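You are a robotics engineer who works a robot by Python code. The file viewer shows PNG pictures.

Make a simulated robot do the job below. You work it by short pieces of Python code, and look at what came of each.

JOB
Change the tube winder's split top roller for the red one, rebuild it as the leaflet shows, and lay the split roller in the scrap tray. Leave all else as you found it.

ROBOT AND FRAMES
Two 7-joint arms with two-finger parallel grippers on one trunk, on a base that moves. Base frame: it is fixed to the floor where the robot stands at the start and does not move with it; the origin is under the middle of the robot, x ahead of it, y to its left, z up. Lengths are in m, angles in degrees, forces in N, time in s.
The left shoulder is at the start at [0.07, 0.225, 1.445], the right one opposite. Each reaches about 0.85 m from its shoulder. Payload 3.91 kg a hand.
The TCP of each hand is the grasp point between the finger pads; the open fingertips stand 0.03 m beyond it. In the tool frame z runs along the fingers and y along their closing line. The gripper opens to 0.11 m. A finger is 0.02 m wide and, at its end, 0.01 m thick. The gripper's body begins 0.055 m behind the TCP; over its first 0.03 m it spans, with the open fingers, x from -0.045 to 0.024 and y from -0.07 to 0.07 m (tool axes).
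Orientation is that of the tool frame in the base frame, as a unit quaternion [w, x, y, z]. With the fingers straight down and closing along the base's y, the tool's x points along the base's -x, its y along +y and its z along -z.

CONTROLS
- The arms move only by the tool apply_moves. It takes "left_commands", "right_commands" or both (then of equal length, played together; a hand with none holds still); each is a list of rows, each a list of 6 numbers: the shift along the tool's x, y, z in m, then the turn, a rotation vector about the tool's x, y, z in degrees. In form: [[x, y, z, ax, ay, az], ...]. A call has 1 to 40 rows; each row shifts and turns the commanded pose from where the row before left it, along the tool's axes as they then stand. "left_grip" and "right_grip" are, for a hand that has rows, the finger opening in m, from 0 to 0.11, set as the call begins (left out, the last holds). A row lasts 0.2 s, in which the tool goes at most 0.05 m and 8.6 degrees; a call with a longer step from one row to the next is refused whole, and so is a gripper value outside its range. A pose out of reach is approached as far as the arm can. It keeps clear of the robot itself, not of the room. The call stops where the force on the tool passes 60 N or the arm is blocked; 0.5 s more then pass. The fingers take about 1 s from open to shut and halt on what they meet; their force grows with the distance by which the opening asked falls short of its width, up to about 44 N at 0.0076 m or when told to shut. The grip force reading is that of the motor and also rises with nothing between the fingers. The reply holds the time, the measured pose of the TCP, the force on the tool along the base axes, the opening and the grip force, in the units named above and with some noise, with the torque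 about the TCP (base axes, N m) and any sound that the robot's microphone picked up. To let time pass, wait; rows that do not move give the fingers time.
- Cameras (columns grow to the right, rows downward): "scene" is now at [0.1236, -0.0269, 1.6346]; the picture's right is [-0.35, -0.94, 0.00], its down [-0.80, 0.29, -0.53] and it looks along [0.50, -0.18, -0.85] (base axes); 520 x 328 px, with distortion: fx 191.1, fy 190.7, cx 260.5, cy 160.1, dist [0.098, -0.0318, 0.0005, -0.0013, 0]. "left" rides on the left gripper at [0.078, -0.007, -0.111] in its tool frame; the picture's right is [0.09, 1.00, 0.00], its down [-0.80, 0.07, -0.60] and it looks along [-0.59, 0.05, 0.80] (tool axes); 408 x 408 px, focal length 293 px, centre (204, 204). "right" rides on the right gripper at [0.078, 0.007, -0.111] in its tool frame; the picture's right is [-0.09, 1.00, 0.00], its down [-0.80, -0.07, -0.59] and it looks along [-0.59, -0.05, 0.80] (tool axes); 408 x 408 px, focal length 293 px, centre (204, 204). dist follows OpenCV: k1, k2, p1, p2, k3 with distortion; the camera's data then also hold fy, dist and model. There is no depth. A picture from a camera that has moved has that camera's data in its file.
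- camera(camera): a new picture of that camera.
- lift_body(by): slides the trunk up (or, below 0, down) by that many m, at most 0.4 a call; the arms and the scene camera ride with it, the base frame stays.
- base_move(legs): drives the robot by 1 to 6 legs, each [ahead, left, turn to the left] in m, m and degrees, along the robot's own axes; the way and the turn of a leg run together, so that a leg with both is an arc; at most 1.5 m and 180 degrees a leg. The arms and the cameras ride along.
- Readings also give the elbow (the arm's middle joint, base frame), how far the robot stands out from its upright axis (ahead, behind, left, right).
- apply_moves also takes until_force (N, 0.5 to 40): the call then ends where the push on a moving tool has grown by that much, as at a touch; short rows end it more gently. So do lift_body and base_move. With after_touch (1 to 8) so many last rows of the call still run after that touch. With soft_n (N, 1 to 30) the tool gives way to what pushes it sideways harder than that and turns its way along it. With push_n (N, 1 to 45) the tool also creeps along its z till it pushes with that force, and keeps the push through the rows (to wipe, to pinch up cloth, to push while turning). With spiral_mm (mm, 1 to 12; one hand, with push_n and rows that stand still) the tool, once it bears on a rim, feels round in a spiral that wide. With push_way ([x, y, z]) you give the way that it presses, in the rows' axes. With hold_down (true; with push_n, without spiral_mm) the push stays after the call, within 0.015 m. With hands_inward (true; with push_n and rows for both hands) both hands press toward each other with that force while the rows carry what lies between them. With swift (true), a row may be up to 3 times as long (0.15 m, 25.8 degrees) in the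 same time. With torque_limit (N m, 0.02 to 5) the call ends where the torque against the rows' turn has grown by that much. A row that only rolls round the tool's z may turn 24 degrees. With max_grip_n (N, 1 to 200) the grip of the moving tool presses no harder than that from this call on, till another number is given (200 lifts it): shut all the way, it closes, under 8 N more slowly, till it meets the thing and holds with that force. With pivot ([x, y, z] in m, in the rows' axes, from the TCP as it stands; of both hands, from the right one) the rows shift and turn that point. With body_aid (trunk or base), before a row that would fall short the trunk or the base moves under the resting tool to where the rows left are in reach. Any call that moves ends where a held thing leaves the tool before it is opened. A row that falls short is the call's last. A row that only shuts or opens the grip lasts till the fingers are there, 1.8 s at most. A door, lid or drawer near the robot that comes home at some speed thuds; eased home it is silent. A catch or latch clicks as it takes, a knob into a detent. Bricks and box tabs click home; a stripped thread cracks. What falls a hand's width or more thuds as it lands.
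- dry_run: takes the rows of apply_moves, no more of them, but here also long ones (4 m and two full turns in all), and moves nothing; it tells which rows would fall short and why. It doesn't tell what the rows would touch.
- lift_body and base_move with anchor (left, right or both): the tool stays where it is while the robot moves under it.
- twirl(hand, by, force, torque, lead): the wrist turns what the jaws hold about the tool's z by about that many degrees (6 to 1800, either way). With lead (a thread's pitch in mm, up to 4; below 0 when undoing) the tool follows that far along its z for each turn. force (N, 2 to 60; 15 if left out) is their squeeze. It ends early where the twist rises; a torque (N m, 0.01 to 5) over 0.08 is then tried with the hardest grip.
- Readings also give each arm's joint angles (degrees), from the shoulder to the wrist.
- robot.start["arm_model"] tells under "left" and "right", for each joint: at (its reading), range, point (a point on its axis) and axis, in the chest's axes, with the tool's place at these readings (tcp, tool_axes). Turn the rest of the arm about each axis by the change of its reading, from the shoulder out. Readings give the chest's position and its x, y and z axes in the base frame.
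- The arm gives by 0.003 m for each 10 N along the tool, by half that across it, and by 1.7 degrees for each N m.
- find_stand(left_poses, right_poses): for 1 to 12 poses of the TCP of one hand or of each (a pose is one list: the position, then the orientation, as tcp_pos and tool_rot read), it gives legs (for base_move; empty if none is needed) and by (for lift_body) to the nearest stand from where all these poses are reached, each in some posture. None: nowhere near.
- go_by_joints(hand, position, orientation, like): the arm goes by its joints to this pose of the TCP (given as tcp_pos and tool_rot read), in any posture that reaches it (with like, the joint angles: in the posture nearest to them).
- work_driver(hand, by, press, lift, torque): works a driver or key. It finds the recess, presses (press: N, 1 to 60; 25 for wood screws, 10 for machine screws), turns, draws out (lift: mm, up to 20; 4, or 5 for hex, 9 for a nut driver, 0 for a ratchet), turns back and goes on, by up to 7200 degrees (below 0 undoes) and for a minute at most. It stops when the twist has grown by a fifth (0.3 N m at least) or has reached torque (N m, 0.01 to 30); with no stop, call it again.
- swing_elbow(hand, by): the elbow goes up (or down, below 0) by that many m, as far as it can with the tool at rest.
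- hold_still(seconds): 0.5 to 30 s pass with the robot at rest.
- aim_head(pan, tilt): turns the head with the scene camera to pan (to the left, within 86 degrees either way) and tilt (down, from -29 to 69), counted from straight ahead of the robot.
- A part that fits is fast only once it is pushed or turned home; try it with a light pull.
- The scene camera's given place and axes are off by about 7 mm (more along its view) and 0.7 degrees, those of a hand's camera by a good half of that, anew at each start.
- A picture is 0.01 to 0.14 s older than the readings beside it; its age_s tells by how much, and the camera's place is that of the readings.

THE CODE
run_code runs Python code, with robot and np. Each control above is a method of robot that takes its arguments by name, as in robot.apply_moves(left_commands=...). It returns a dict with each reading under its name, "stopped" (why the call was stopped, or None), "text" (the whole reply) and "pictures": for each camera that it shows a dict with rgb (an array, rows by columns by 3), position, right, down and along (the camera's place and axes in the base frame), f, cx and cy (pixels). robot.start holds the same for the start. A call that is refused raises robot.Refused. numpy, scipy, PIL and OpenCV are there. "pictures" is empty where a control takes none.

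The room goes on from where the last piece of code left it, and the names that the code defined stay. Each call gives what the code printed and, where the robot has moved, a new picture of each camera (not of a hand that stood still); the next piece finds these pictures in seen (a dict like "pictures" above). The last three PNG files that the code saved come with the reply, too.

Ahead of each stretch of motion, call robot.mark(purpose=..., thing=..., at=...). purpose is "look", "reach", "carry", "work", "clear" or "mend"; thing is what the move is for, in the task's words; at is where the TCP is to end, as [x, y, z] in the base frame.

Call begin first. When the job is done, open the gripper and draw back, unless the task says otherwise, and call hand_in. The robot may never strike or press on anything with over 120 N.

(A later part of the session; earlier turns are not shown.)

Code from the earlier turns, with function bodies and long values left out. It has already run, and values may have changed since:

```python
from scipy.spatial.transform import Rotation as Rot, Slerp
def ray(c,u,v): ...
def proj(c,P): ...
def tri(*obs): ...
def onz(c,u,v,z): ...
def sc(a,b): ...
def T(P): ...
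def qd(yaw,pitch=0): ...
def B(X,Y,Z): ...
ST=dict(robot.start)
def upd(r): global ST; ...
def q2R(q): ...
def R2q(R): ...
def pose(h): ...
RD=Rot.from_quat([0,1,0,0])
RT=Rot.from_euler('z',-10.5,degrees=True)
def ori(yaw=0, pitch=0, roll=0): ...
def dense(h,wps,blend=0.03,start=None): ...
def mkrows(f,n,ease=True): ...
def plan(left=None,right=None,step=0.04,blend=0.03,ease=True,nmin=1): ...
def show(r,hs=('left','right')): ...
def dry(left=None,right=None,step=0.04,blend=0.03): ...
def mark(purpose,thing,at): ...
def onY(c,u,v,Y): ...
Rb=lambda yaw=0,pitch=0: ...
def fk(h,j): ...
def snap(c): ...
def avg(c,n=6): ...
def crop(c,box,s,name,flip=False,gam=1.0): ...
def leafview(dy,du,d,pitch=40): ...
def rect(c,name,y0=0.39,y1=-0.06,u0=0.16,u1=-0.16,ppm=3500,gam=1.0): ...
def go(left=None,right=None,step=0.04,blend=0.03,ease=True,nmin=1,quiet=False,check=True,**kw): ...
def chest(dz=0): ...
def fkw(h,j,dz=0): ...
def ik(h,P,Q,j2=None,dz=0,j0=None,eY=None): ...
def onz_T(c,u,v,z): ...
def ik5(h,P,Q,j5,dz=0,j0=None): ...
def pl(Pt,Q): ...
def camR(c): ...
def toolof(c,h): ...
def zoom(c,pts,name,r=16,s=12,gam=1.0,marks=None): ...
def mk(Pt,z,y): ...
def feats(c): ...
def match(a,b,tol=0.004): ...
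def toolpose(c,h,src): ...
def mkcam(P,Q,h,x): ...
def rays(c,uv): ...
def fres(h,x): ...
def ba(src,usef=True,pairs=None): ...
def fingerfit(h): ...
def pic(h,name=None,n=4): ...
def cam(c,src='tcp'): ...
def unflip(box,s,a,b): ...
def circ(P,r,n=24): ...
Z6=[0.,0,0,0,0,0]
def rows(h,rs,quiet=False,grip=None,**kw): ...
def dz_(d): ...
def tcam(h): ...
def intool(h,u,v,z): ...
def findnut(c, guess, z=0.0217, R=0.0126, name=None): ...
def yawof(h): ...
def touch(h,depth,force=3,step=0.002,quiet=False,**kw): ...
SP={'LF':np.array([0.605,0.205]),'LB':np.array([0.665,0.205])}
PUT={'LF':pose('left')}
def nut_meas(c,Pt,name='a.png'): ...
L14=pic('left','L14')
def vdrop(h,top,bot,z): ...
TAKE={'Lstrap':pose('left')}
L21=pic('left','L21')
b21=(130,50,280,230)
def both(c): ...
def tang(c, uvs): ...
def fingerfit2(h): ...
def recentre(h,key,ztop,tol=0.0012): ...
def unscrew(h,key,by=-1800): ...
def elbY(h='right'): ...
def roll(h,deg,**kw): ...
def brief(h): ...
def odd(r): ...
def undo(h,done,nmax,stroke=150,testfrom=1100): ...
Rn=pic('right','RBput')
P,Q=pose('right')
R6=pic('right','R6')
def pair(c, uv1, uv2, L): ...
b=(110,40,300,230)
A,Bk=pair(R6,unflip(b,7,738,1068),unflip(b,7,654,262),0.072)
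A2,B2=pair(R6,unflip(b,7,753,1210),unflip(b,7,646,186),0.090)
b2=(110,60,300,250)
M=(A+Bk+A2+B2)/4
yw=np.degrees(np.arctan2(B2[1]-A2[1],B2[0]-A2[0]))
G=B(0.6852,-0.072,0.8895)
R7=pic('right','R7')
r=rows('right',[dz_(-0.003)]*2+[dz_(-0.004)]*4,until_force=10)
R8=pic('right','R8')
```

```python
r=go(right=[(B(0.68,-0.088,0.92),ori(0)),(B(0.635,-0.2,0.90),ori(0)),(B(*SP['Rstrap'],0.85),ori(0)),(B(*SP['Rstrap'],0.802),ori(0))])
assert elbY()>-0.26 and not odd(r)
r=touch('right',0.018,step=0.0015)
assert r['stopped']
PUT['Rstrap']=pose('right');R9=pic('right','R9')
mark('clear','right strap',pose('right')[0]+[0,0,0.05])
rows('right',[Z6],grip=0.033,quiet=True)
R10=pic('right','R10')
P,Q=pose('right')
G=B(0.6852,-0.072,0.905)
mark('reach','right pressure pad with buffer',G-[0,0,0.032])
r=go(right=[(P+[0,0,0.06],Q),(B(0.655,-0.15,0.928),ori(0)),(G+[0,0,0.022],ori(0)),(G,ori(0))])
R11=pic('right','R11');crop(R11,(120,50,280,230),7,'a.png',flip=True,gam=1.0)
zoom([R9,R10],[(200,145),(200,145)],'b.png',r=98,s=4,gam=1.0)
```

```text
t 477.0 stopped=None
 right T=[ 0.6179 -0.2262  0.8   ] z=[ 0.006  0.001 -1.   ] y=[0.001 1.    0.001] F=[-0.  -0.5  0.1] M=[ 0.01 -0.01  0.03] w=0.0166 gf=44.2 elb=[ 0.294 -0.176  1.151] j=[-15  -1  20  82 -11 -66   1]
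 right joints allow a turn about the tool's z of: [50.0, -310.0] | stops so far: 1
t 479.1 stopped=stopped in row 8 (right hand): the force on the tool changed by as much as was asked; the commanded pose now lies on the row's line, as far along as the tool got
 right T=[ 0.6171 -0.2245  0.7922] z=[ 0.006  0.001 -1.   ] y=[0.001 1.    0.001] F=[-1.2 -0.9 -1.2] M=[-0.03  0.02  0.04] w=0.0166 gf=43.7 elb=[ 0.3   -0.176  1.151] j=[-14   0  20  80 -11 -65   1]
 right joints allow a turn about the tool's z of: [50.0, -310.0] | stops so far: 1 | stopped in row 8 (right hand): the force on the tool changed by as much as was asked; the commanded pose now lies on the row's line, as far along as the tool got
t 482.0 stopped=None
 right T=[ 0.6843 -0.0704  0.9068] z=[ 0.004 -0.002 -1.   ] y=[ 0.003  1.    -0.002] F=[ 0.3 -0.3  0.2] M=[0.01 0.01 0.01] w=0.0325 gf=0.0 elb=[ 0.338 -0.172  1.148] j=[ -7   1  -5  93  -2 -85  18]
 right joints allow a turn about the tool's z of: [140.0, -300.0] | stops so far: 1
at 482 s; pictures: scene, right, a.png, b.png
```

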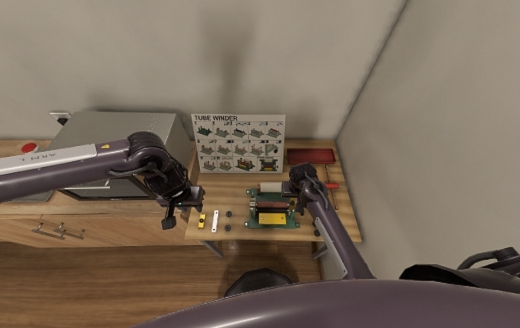

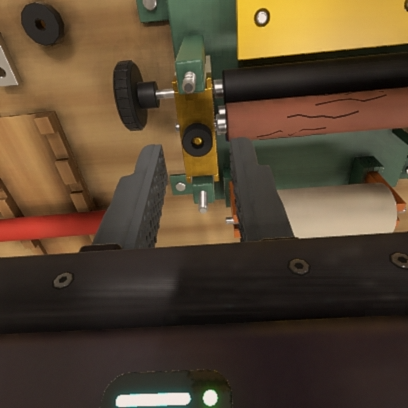

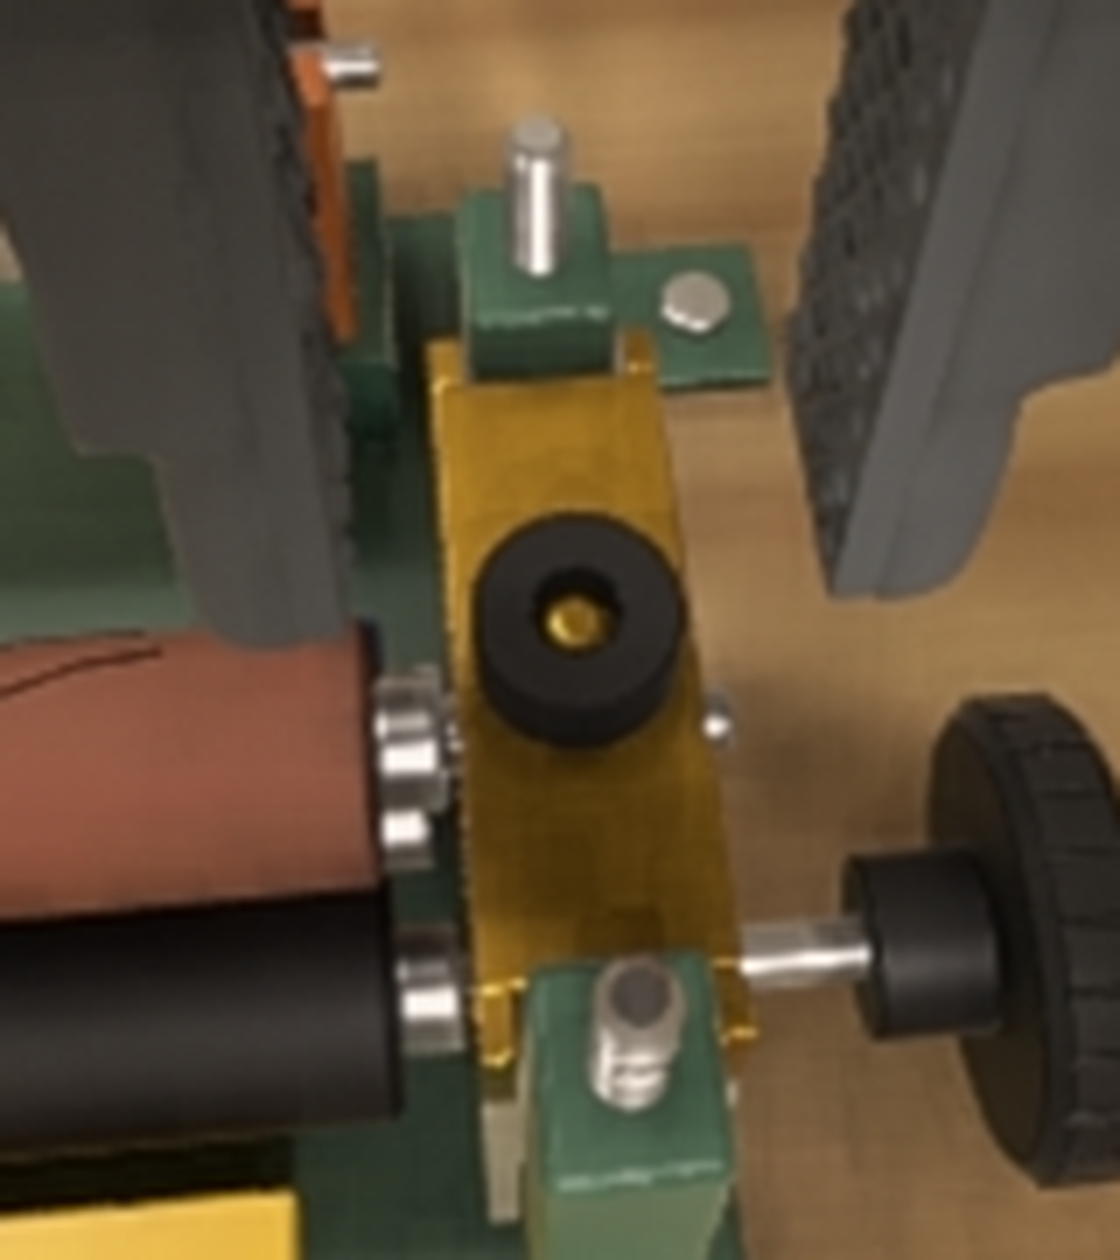

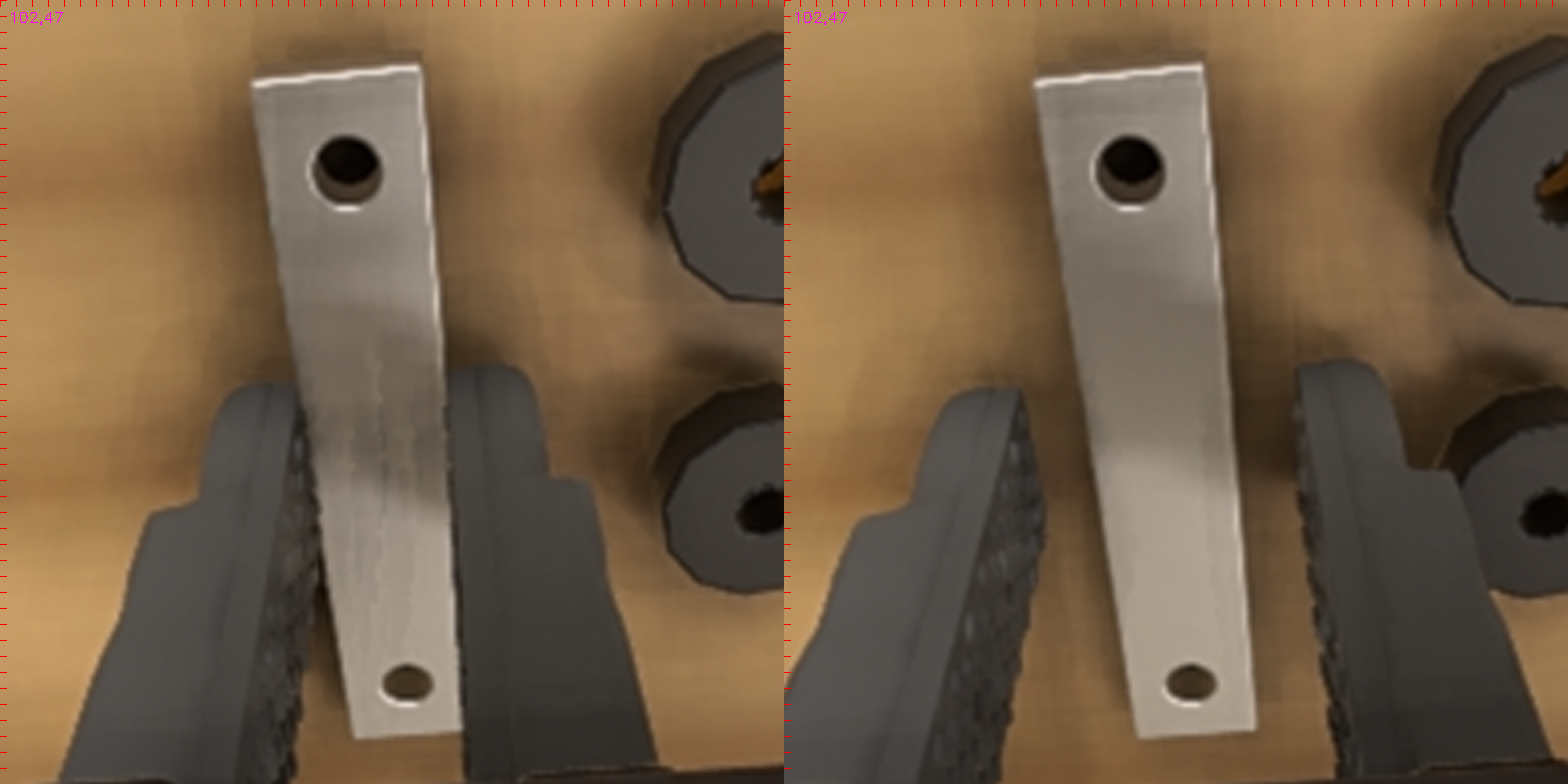

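```python
b=(120,50,280,230)
A,Bk=pair(R11,unflip(b,7,640,993),unflip(b,7,538,135),0.072);print(A,Bk,onz_T(cam(R11),*unflip(b,7,577,608),A[2]-0.0167))
print('left was',pair(L21,unflip(b21,7,458,942),unflip(b21,7,540,147),0.072))
M=(A+Bk)/2
G=B(M[0],M[1],min(max(M[2],0.872),0.8745))
go(right=[(G+[0,0,0.006],ori(0))],step=0.018,right_grip=0.031,quiet=True)
r=go(right=[(G,ori(0))],step=0.002,ease=False,until_force=4)
r=rows('right',[Z6,Z6],grip=0.0)
R12=pic('right','R12');TAKE['Rpad']=pose('right')
assert 0.0192<ST['right_grip_width']<0.022
mark('carry','right pressure pad with buffer',B(*SP['Rpad'],0.80))
r=rows('right',[dz_(-0.003)]*2+[dz_(-0.004)]*6,until_force=10)
R13=pic('right','R13')
zoom([R12,R13],[(200,145),(200,145)],'a.png',r=98,s=4,gam=1.0)
```

```text
[ 0.65   -0.0712  0.8726] [ 0.722  -0.0713  0.8726] [ 0.6854 -0.0711  0.8559]
left was (array([0.65  , 0.0961, 0.8725]), array([0.722 , 0.0959, 0.8725]))
t 484.4 stopped=None
 right T=[ 0.6853 -0.0708  0.8712] z=[-0.004  0.004 -1.   ] y=[-0.007  1.     0.004] F=[-0.1  0.2  1.2] M=[-0.01 -0.02 -0.01] w=0.0308 gf=0.1 elb=[ 0.339 -0.167  1.143] j=[ -6   1  -4  86  -3 -80  17]
 right joints allow a turn about the tool's z of: [90.0, -330.0] | stops so far: 1
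t 485.4 stopped=None
 right T=[ 0.6852 -0.0715  0.8709] z=[-0.004 -0.004 -1.   ] y=[ 0.001  1.    -0.004] F=[-0.6 -0.1  0.2] M=[0.02 0.01 0.02] w=0.0207 gf=43.6 elb=[ 0.344 -0.17   1.144] j=[ -6   1  -5  86  -2 -80  18]
 right joints allow a turn about the tool's z of: [90.0, -330.0] | stops so far: 1
t 487.5 stopped=None
 right T=[ 0.6847 -0.0717  0.9023] z=[-0.006 -0.005 -1.   ] y=[ 0.001  1.    -0.005] F=[-0.1  1.3 -1.8] M=[ 0.   -0.01 -0.03] w=0.0207 gf=43.7 elb=[ 0.34  -0.17   1.144] j=[ -7   1  -5  92  -2 -85  18]
 right joints allow a turn about the tool's z of: [130.0, -300.0] | stops so far: 1
at 488 s; pictures: scene, right, a.png
```

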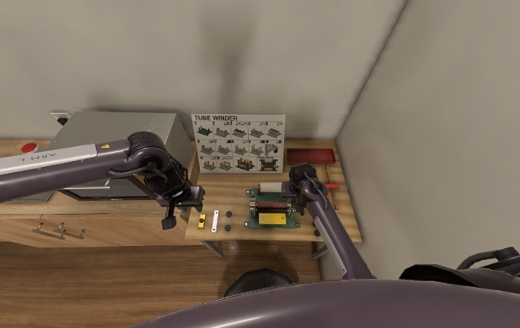

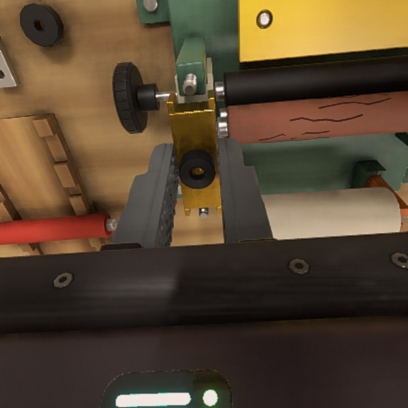

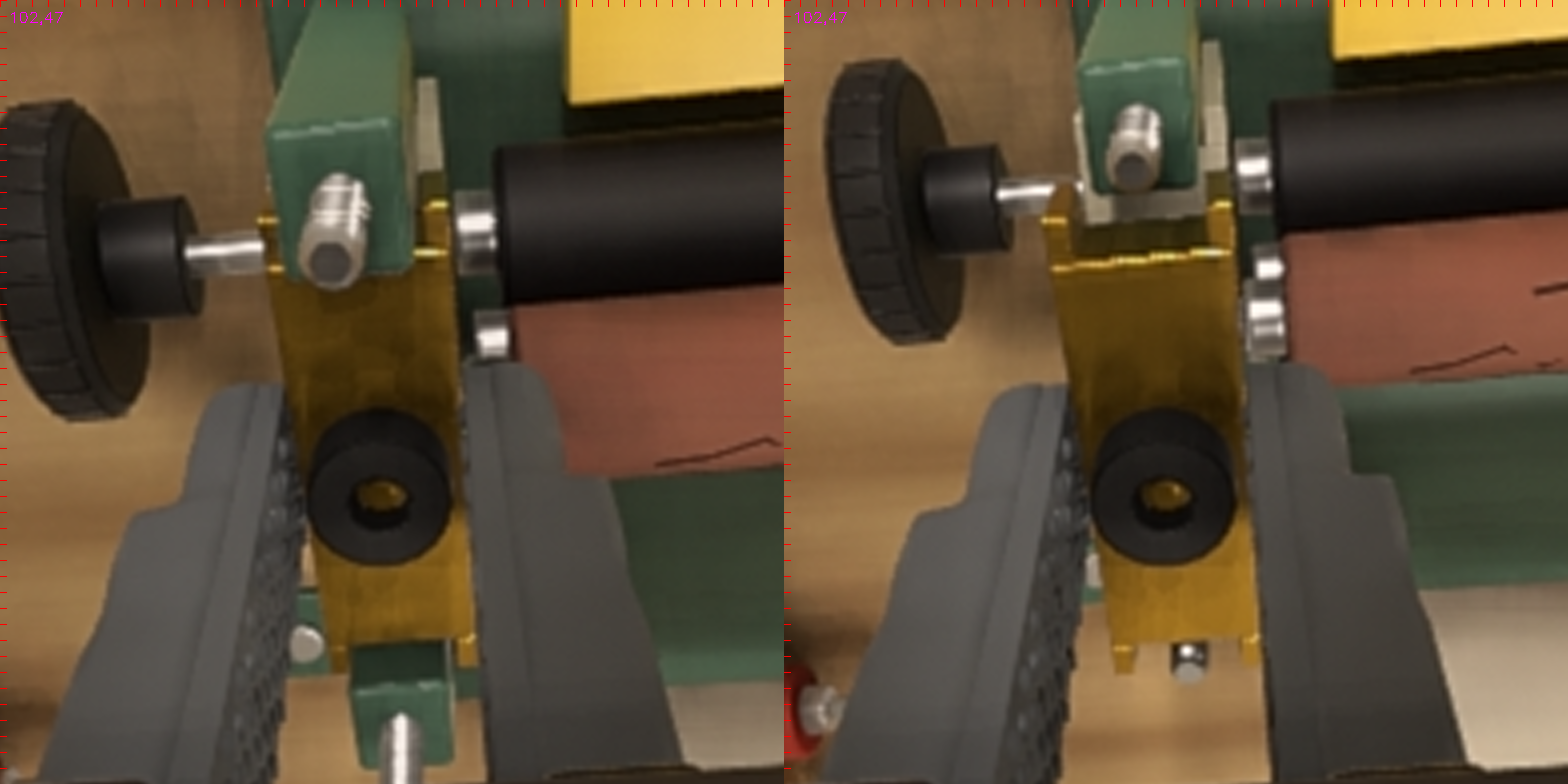

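```python
P,Q=pose('right')
r=go(right=[(P+[0,0,0.024],ori(0)),(B(0.645,-0.2,0.92),ori(0)),(B(*SP['Rpad'],0.86),ori(0)),(B(*SP['Rpad'],0.808),ori(0))],step=0.035,blend=0.02)
assert elbY()>-0.26 and not odd(r)
r=touch('right',0.018,step=0.0015)
assert r['stopped']
PUT['Rpad']=pose('right');R14=pic('right','R14')
mark('clear','right pressure pad with buffer',pose('right')[0]+[0,0,0.05])
rows('right',[Z6],grip=0.034,quiet=True)
R15=pic('right','R15')
P,Q=pose('right')
G=B(0.686,0.029,0.925)
wp=[(P+[0,0,0.06],Q),(B(0.655,-0.16,0.928),ori(-30)),(G+[0,0,0.005],ori(-90))]
dry(right=wp+[(B(0.686,0.029,0.855),ori(-90))])
zoom([R14,R15],[(200,145),(200,145)],'b.png',r=98,s=4,gam=1.0)
```

```text
t 490.9 stopped=None
 right T=[ 0.623  -0.2691  0.8068] z=[ 0.002  0.004 -1.   ] y=[-0.001  1.     0.004] F=[-0.1 -0.1 -1.8] M=[0.01 0.01 0.  ] w=0.0207 gf=43.7 elb=[ 0.305 -0.173  1.149] j=[-12  -2  29  80 -13 -68  -6]
 right joints allow a turn about the tool's z of: [60.0, -270.0] | stops so far: 1
t 492.9 stopped=stopped in row 8 (right hand): the force on the tool changed by as much as was asked; the commanded pose now lies on the row's line, as far along as the tool got
 right T=[ 0.62   -0.2682  0.7991] z=[ 0.002  0.004 -1.   ] y=[0.001 1.    0.004] F=[-0.3  0.8 -2.5] M=[ 0.02  0.02 -0.05] w=0.0207 gf=43.6 elb=[ 0.311 -0.175  1.145] j=[-12  -1  29  79 -13 -67  -6]
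 right joints allow a turn about the tool's z of: [50.0, -270.0] | stops so far: 1 | stopped in row 8 (right hand): the force on the tool changed by as much as was asked; the commanded pose now lies on the row's line, as far along as the tool got
every row is in reach
at 494 s; pictures: scene, right, b.png
```

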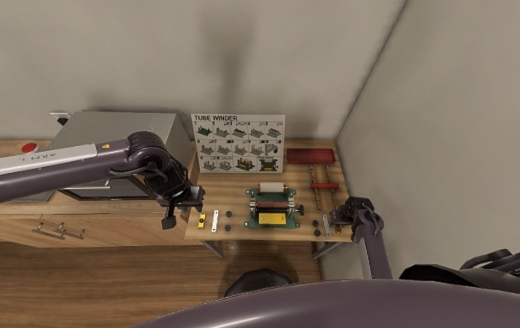

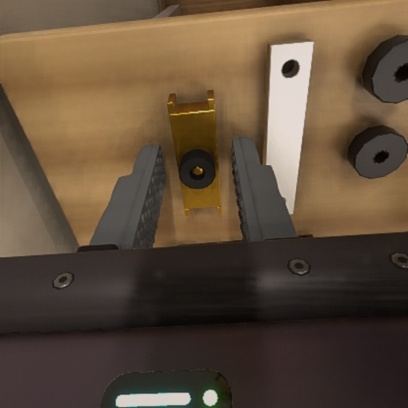

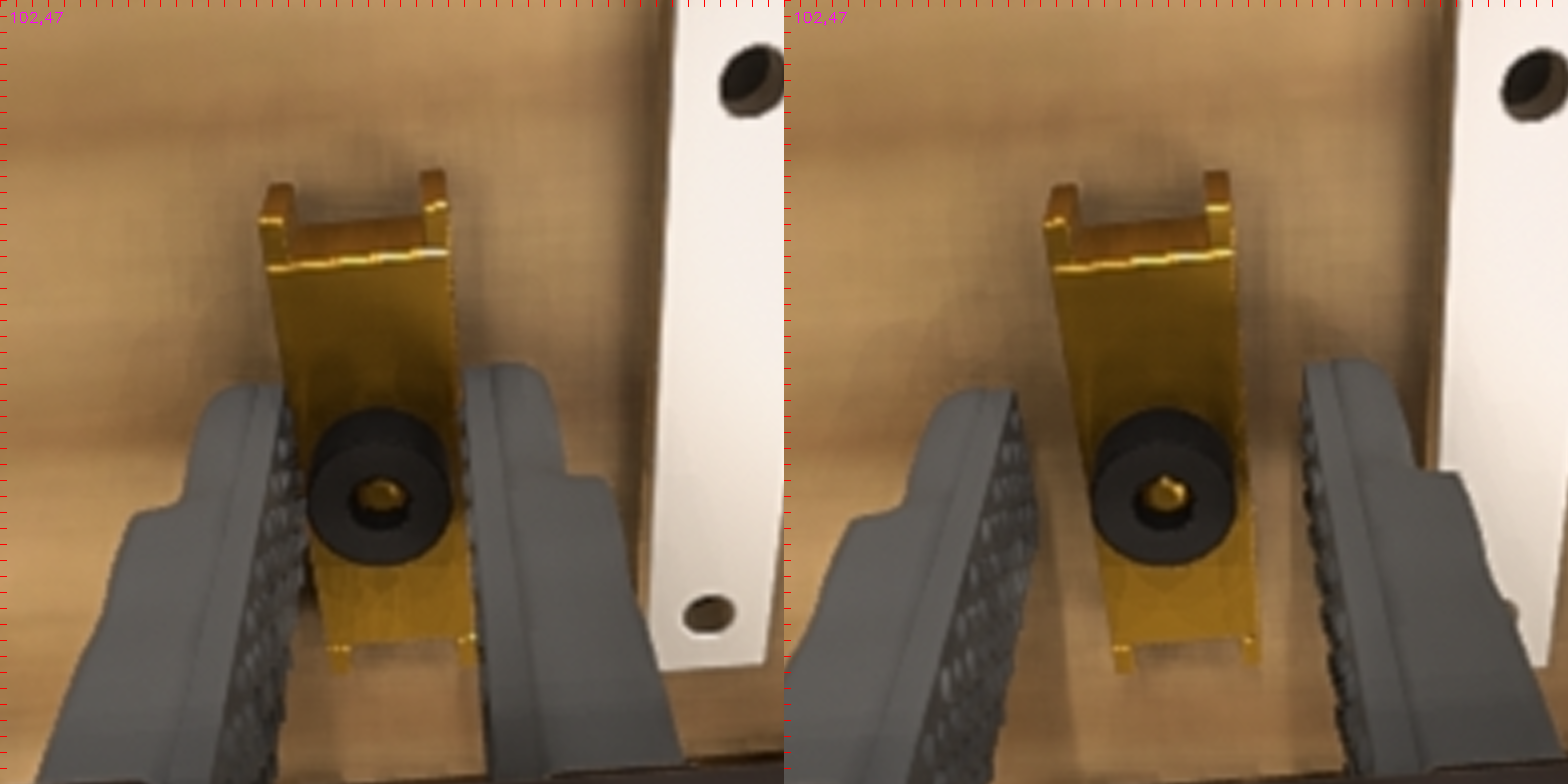

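```python
mark('reach','split top roller',B(0.686,0.029,0.855))
r=go(right=[(P+[0,0,0.06],Q),(B(0.66,-0.15,0.925),ori(-35)),(B(0.68,-0.07,0.925),ori(-70))],right_grip=0.042)
assert elbY()>-0.26 and not odd(r)
R16=pic('right','R16')
r=go(right=[(B(0.686,0.029,0.922),ori(-90))])
R17=pic('right','R17')
crop(R16,(110,60,290,240),7,'a.png',gam=0.8)
crop(R17,(100,0,300,250),5,'b.png',gam=0.8)
```

```text
t 497.1 stopped=None
 right T=[ 0.6801 -0.0694  0.9247] z=[ 0.001 -0.005 -1.   ] y=[ 0.939  0.345 -0.   ] F=[ 0.5 -0.3  0.8] M=[ 0.03 -0.01 -0.01] w=0.0423 gf=0.0 elb=[ 0.339 -0.165  1.143] j=[ -6   1 -12  95  34 -88  58]
 right joints allow a turn about the tool's z of: [110.0, -330.0] | stops so far: 1
t 499.3 stopped=None
 right T=[0.6866 0.0273 0.9229] z=[ 0.007  0.002 -1.   ] y=[1.    0.002 0.007] F=[ 1.5 -0.1  0. ] M=[-0.02 -0.02  0.  ] w=0.0423 gf=0.0 elb=[ 0.379 -0.129  1.146] j=[  3  -4 -26  84  48 -87  78]
 right joints allow a turn about the tool's z of: [40.0, -360.0] | stops so far: 1
at 499 s; pictures: scene, right, a.png, b.png
```

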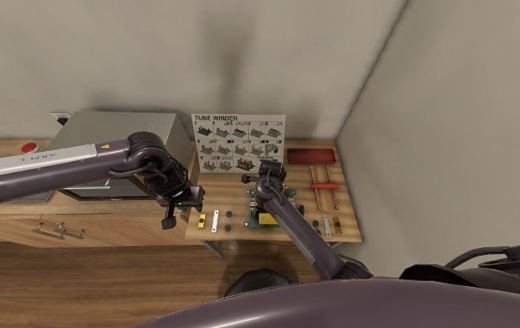

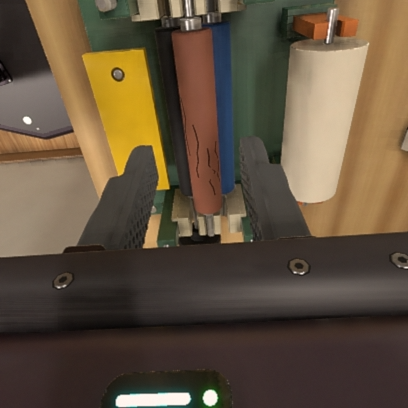

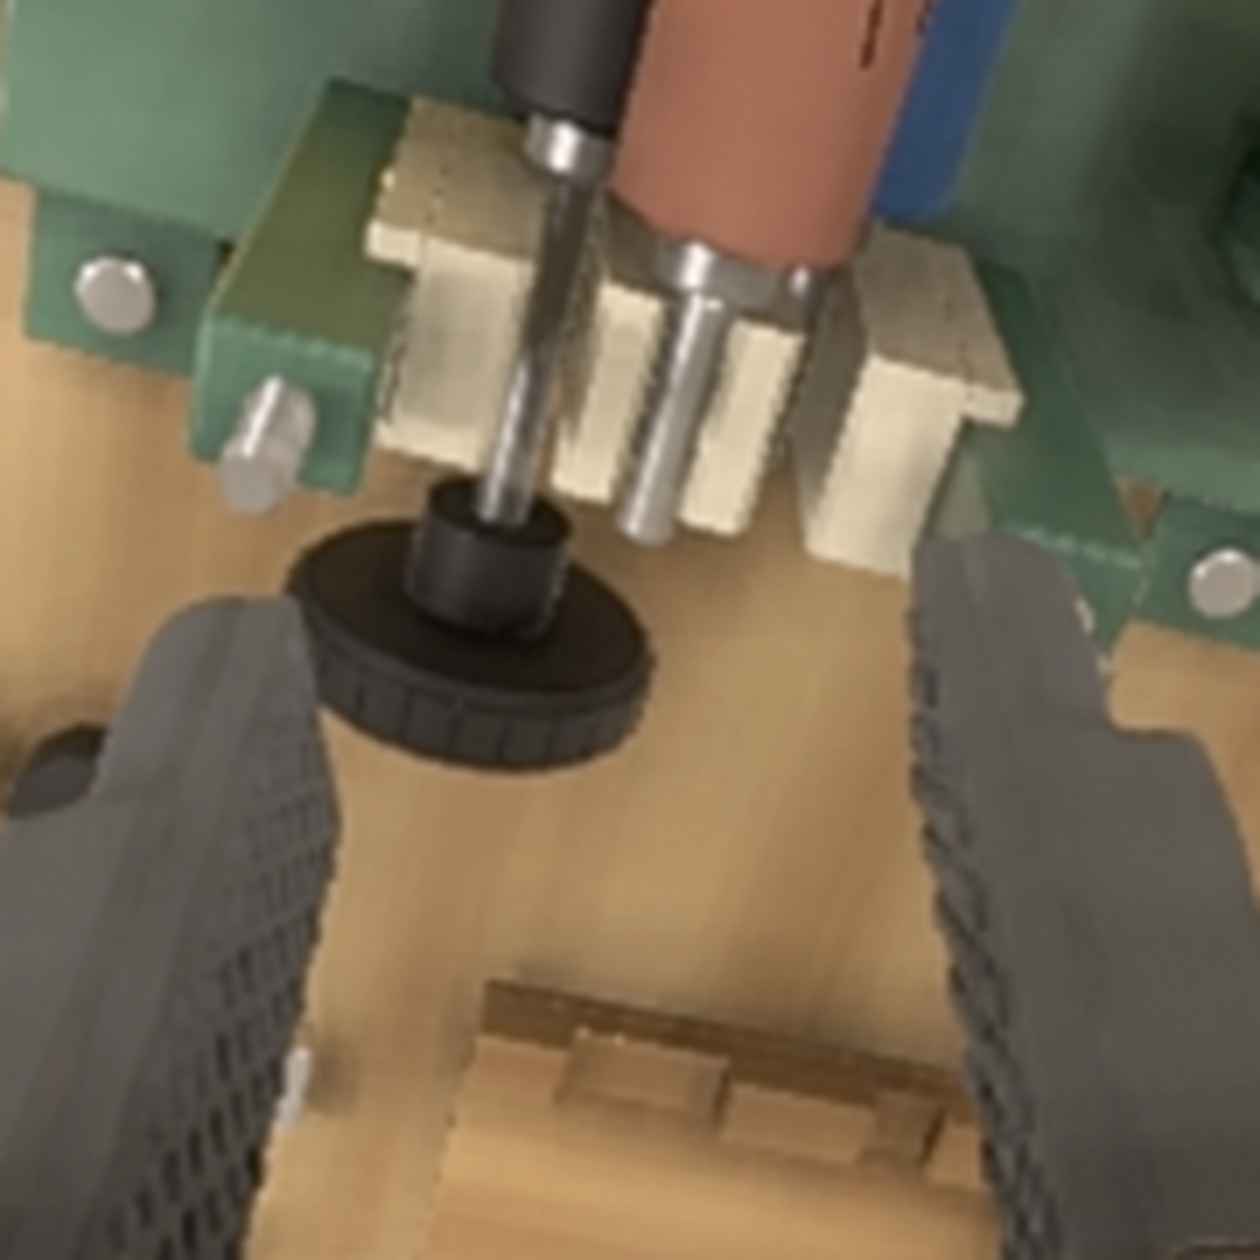

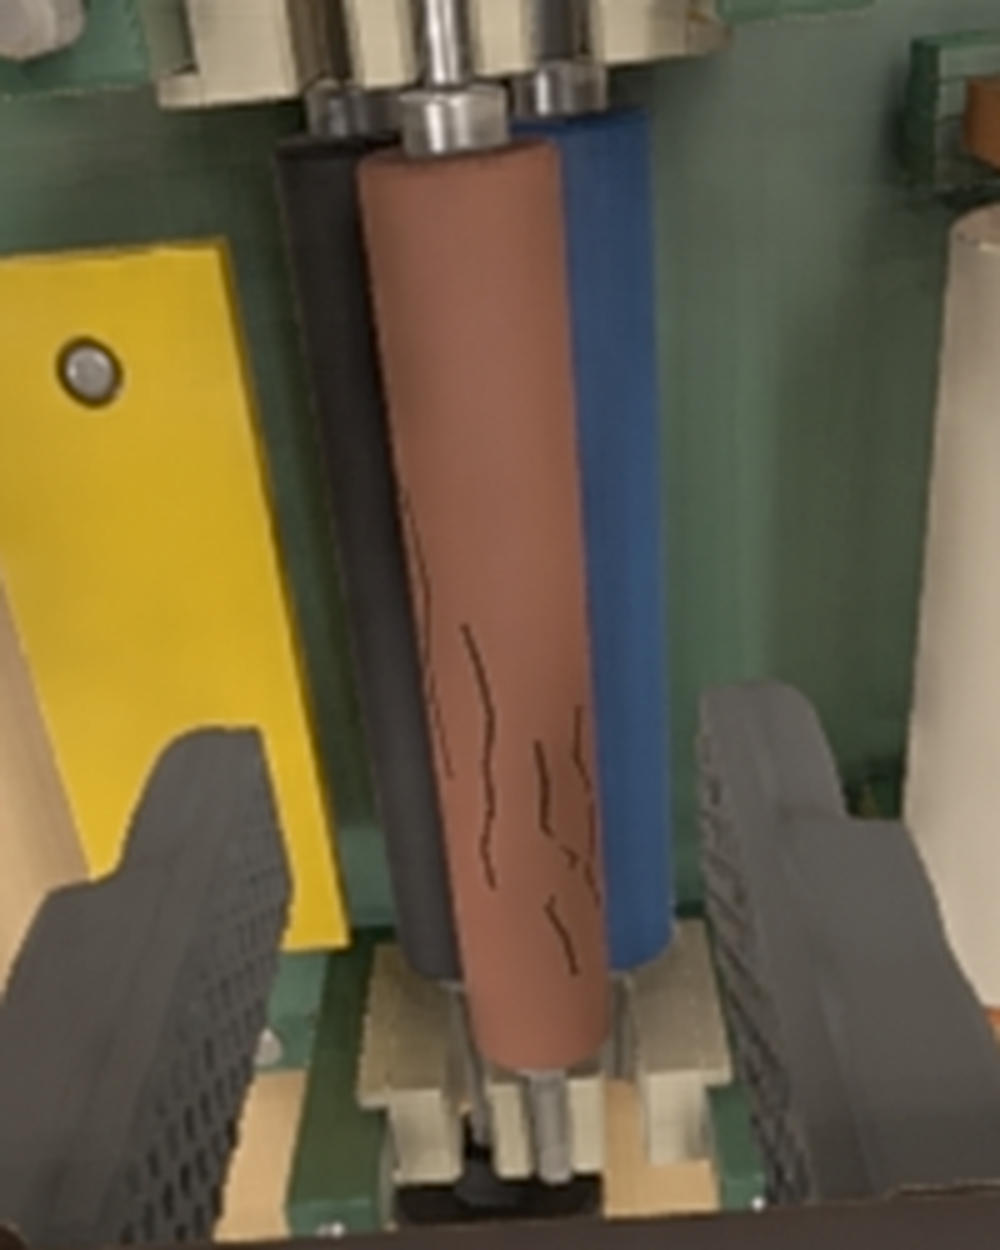

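```python
def unc(box,s,a,b): return box[0]+a/s-0.5,box[1]+b/s-0.5
b=(100,0,300,250);c=cam(R17)
for z in (0.831,):
    A=onz_T(c,*unc(b,5,445,40),z);Bk=onz_T(c,*unc(b,5,549,1130),z);print(A,Bk,onz_T(c,*unc(b,5,553,1176),z))
    print('body end',onz_T(c,*unc(b,5,360,165),z),onz_T(c,*unc(b,5,558,150),z),'collar',onz_T(c,*unc(b,5,398,97),z),onz_T(c,*unc(b,5,505,90),z))
    print('block',[onz_T(c,*unc(b,5,*q),0.8355) for q in [(158,108),(715,52),(360,1108),(732,1082)]])
G=B((A[0]+Bk[0])/2,0.029,0.856)
r=go(right=[(G,ori(-90))],step=0.022,right_grip=0.04)
R18=pic('right','R18');crop(R18,(100,0,300,250),5,'b.png',gam=0.8)
```

```text
[0.6876 0.0897 0.831 ] [ 0.6871 -0.0723  0.831 ] [ 0.687  -0.0833  0.831 ]
body end [0.6763 0.0785 0.831 ] [0.6995 0.078  0.831 ] collar [0.6816 0.0848 0.831 ] [0.6939 0.0844 0.831 ]
block [array([0.655 , 0.0864, 0.8355]), array([0.7174, 0.0862, 0.8355]), array([ 0.6554, -0.0603,  0.8355]), array([ 0.7191, -0.0607,  0.8355])]
t 501.4 stopped=None
 right T=[0.6866 0.0285 0.8564] z=[ 0.  0. -1.] y=[1.    0.002 0.   ] F=[-0.5 -0.4  0.2] M=[0. 0. 0.] w=0.0404 gf=0.0 elb=[ 0.375 -0.117  1.15 ] j=[  2  -7 -18  73  26 -76  93]
 right joints allow a turn about the tool's z of: [10.0, -360.0] | stops so far: 1
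at 501 s; pictures: scene, right, b.png
```

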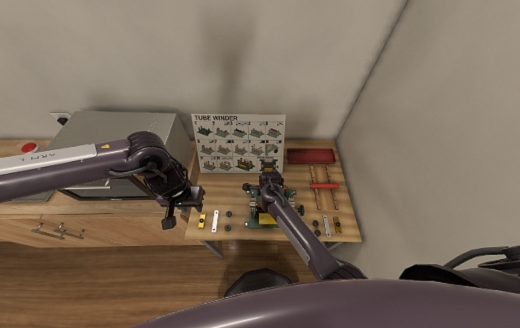

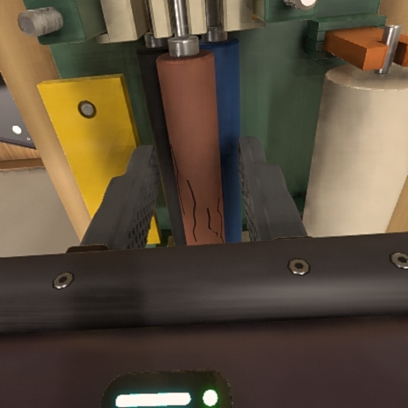

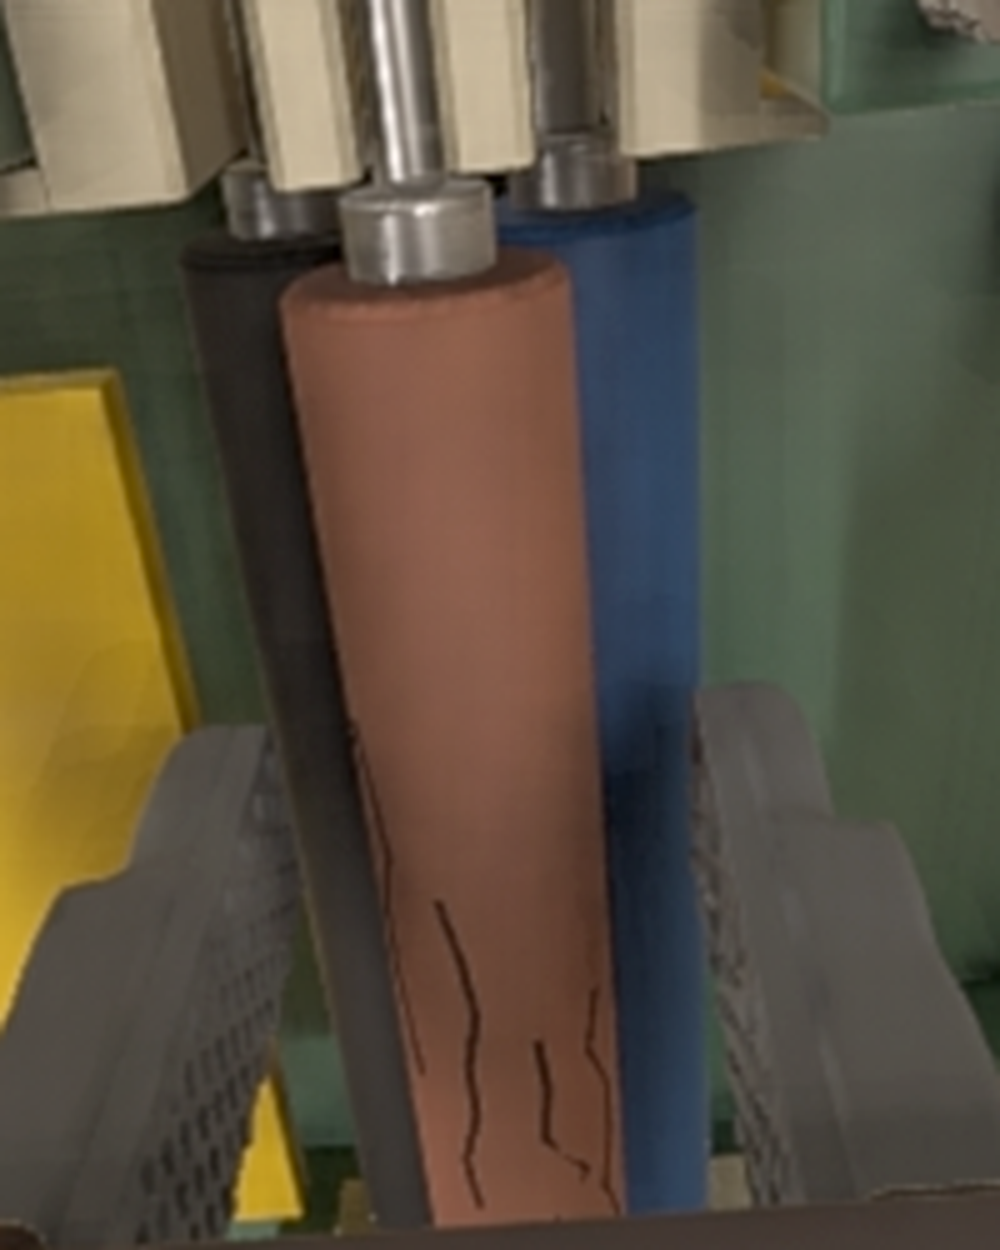

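```python
r=rows('right',[Z6,Z6],grip=0.0)
R19=pic('right','R19');TAKE['roller']=pose('right')
assert 0.02<ST['right_grip_width']<0.026
mark('carry','split top roller',B(0.97,-0.186,0.80))
r=rows('right',[dz_(-0.003)]*2+[dz_(-0.004)]*3,until_force=10)
R20=pic('right','R20')
zoom([R19,R20],[(190,98),(190,98)],'a.png',r=98,s=4,gam=0.8)
```

```text
t 502.4 stopped=None
 right T=[0.6862 0.0284 0.8568] z=[-0.001 -0.002 -1.   ] y=[ 1.     0.002 -0.001] F=[-0.3  0.5 -0.5] M=[0.01 0.   0.03] w=0.0227 gf=44.3 elb=[ 0.375 -0.117  1.15 ] j=[  2  -7 -18  73  26 -76  93]
 right joints allow a turn about the tool's z of: [10.0, -360.0] | stops so far: 1
t 503.9 stopped=None
 right T=[0.6872 0.0299 0.8734] z=[ 0.  0. -1.] y=[1.    0.002 0.   ] F=[ 0.9 -0.  -0.3] M=[ 0.02 -0.03  0.  ] w=0.0227 gf=44.4 elb=[ 0.373 -0.124  1.146] j=[  2  -6 -20  77  28 -79  93]
 right joints allow a turn about the tool's z of: [20.0, -360.0] | stops so far: 1
at 504 s; pictures: scene, right, a.png
```

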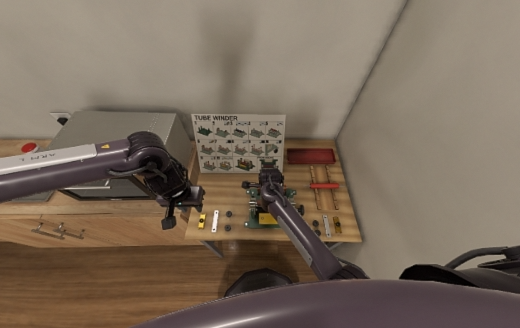

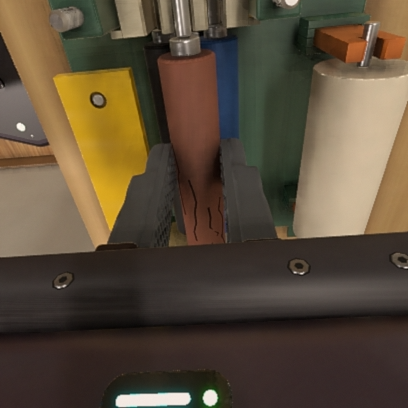

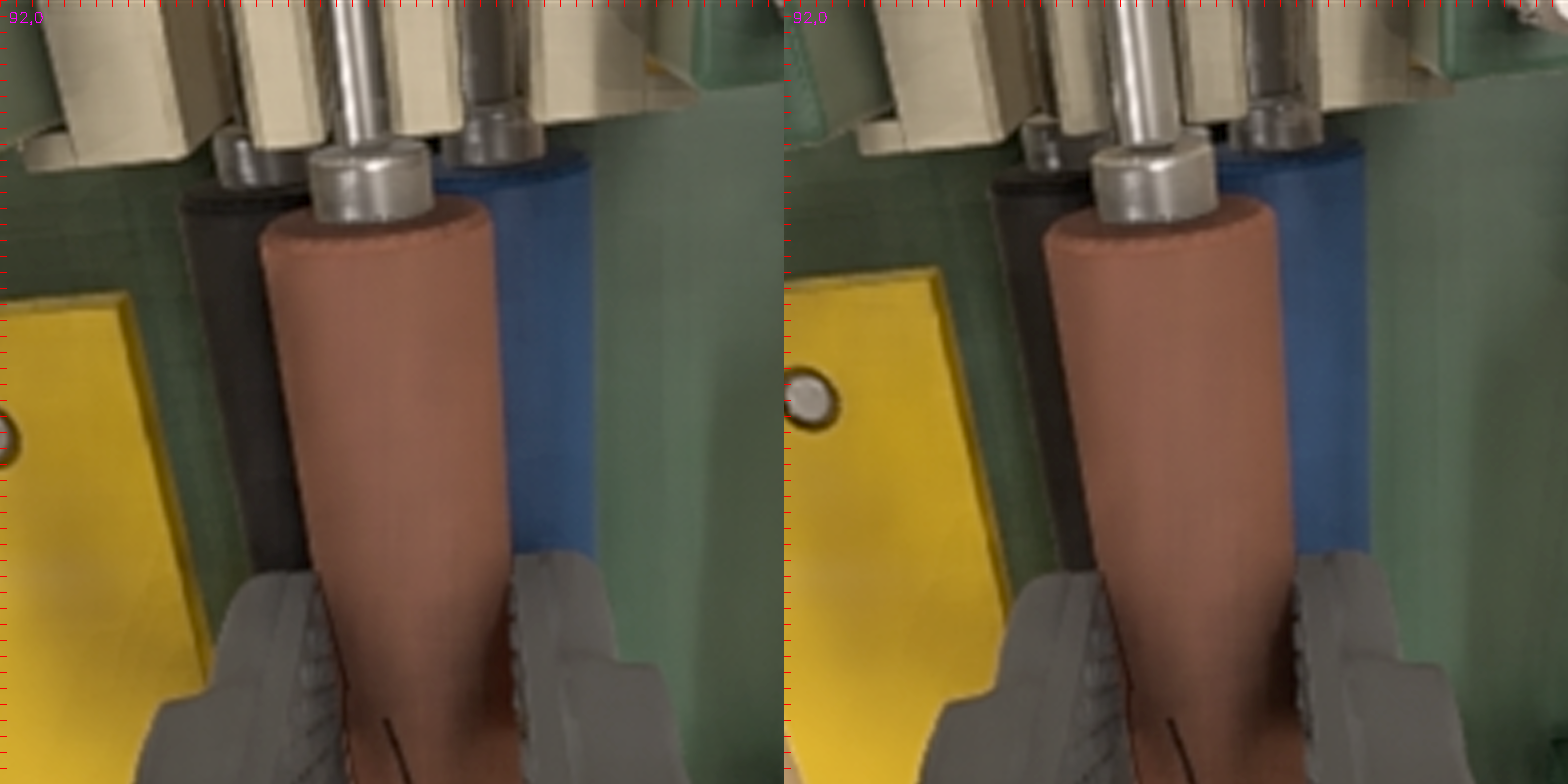

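```python
def orit(yaw,pitch): return RT*Rot.from_euler('y',-pitch,degrees=True)*Rot.from_euler('z',yaw,degrees=True)*RD
P,Q=pose('right')
w1=[(P+[0,0,0.052],ori(-90)),(B(0.79,-0.17,0.945),orit(-90,3))]
w2=[(B(0.966,-0.186,0.995),orit(-90,12))]
dry(right=w1+w2)
print(ik5('right',*w2[0],25,0,j0=[60,0,0,30,25,-60,70]))
```

```text
every row is in reach
(array([ 45.1213,   3.1202,  16.8091,  38.808 ,  25.    , -69.2663,  60.8437]), array([ 0.5804, -0.1427,  1.247 ]), np.True_)
at 504 s; pictures: scene
```

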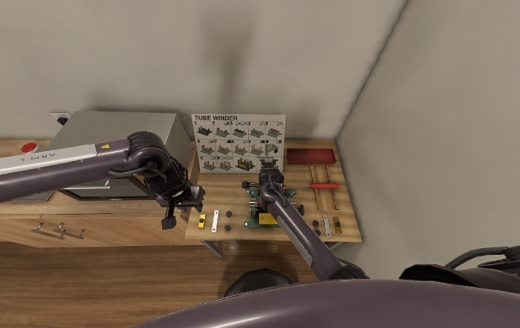

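```python
w2=[(B(0.966,-0.186,0.995),orit(-90,8))]
r=go(right=w1+w2,blend=0.025)
R21=pic('right','R21');S3=avg('scene')
crop(R21,(0,0,408,250),4,'a.png',gam=0.8)
crop(S3,(180,110,380,260),7,'b.png',gam=0.9)
```

```text
t 507.8 stopped=None
 right T=[ 0.9657 -0.1876  0.9963] z=[ 0.136  0.004 -0.991] y=[ 0.991 -0.     0.136] F=[-0.5 -0.1 -1.2] M=[ 0.03 -0.01 -0.02] w=0.0227 gf=44.6 elb=[ 0.582 -0.157  1.251] j=[ 46   6  12  38  14 -75  73]
 right joints allow a turn about the tool's z of: [130.0, -310.0] | stops so far: 1
at 508 s; pictures: scene, right, a.png, b.png
```

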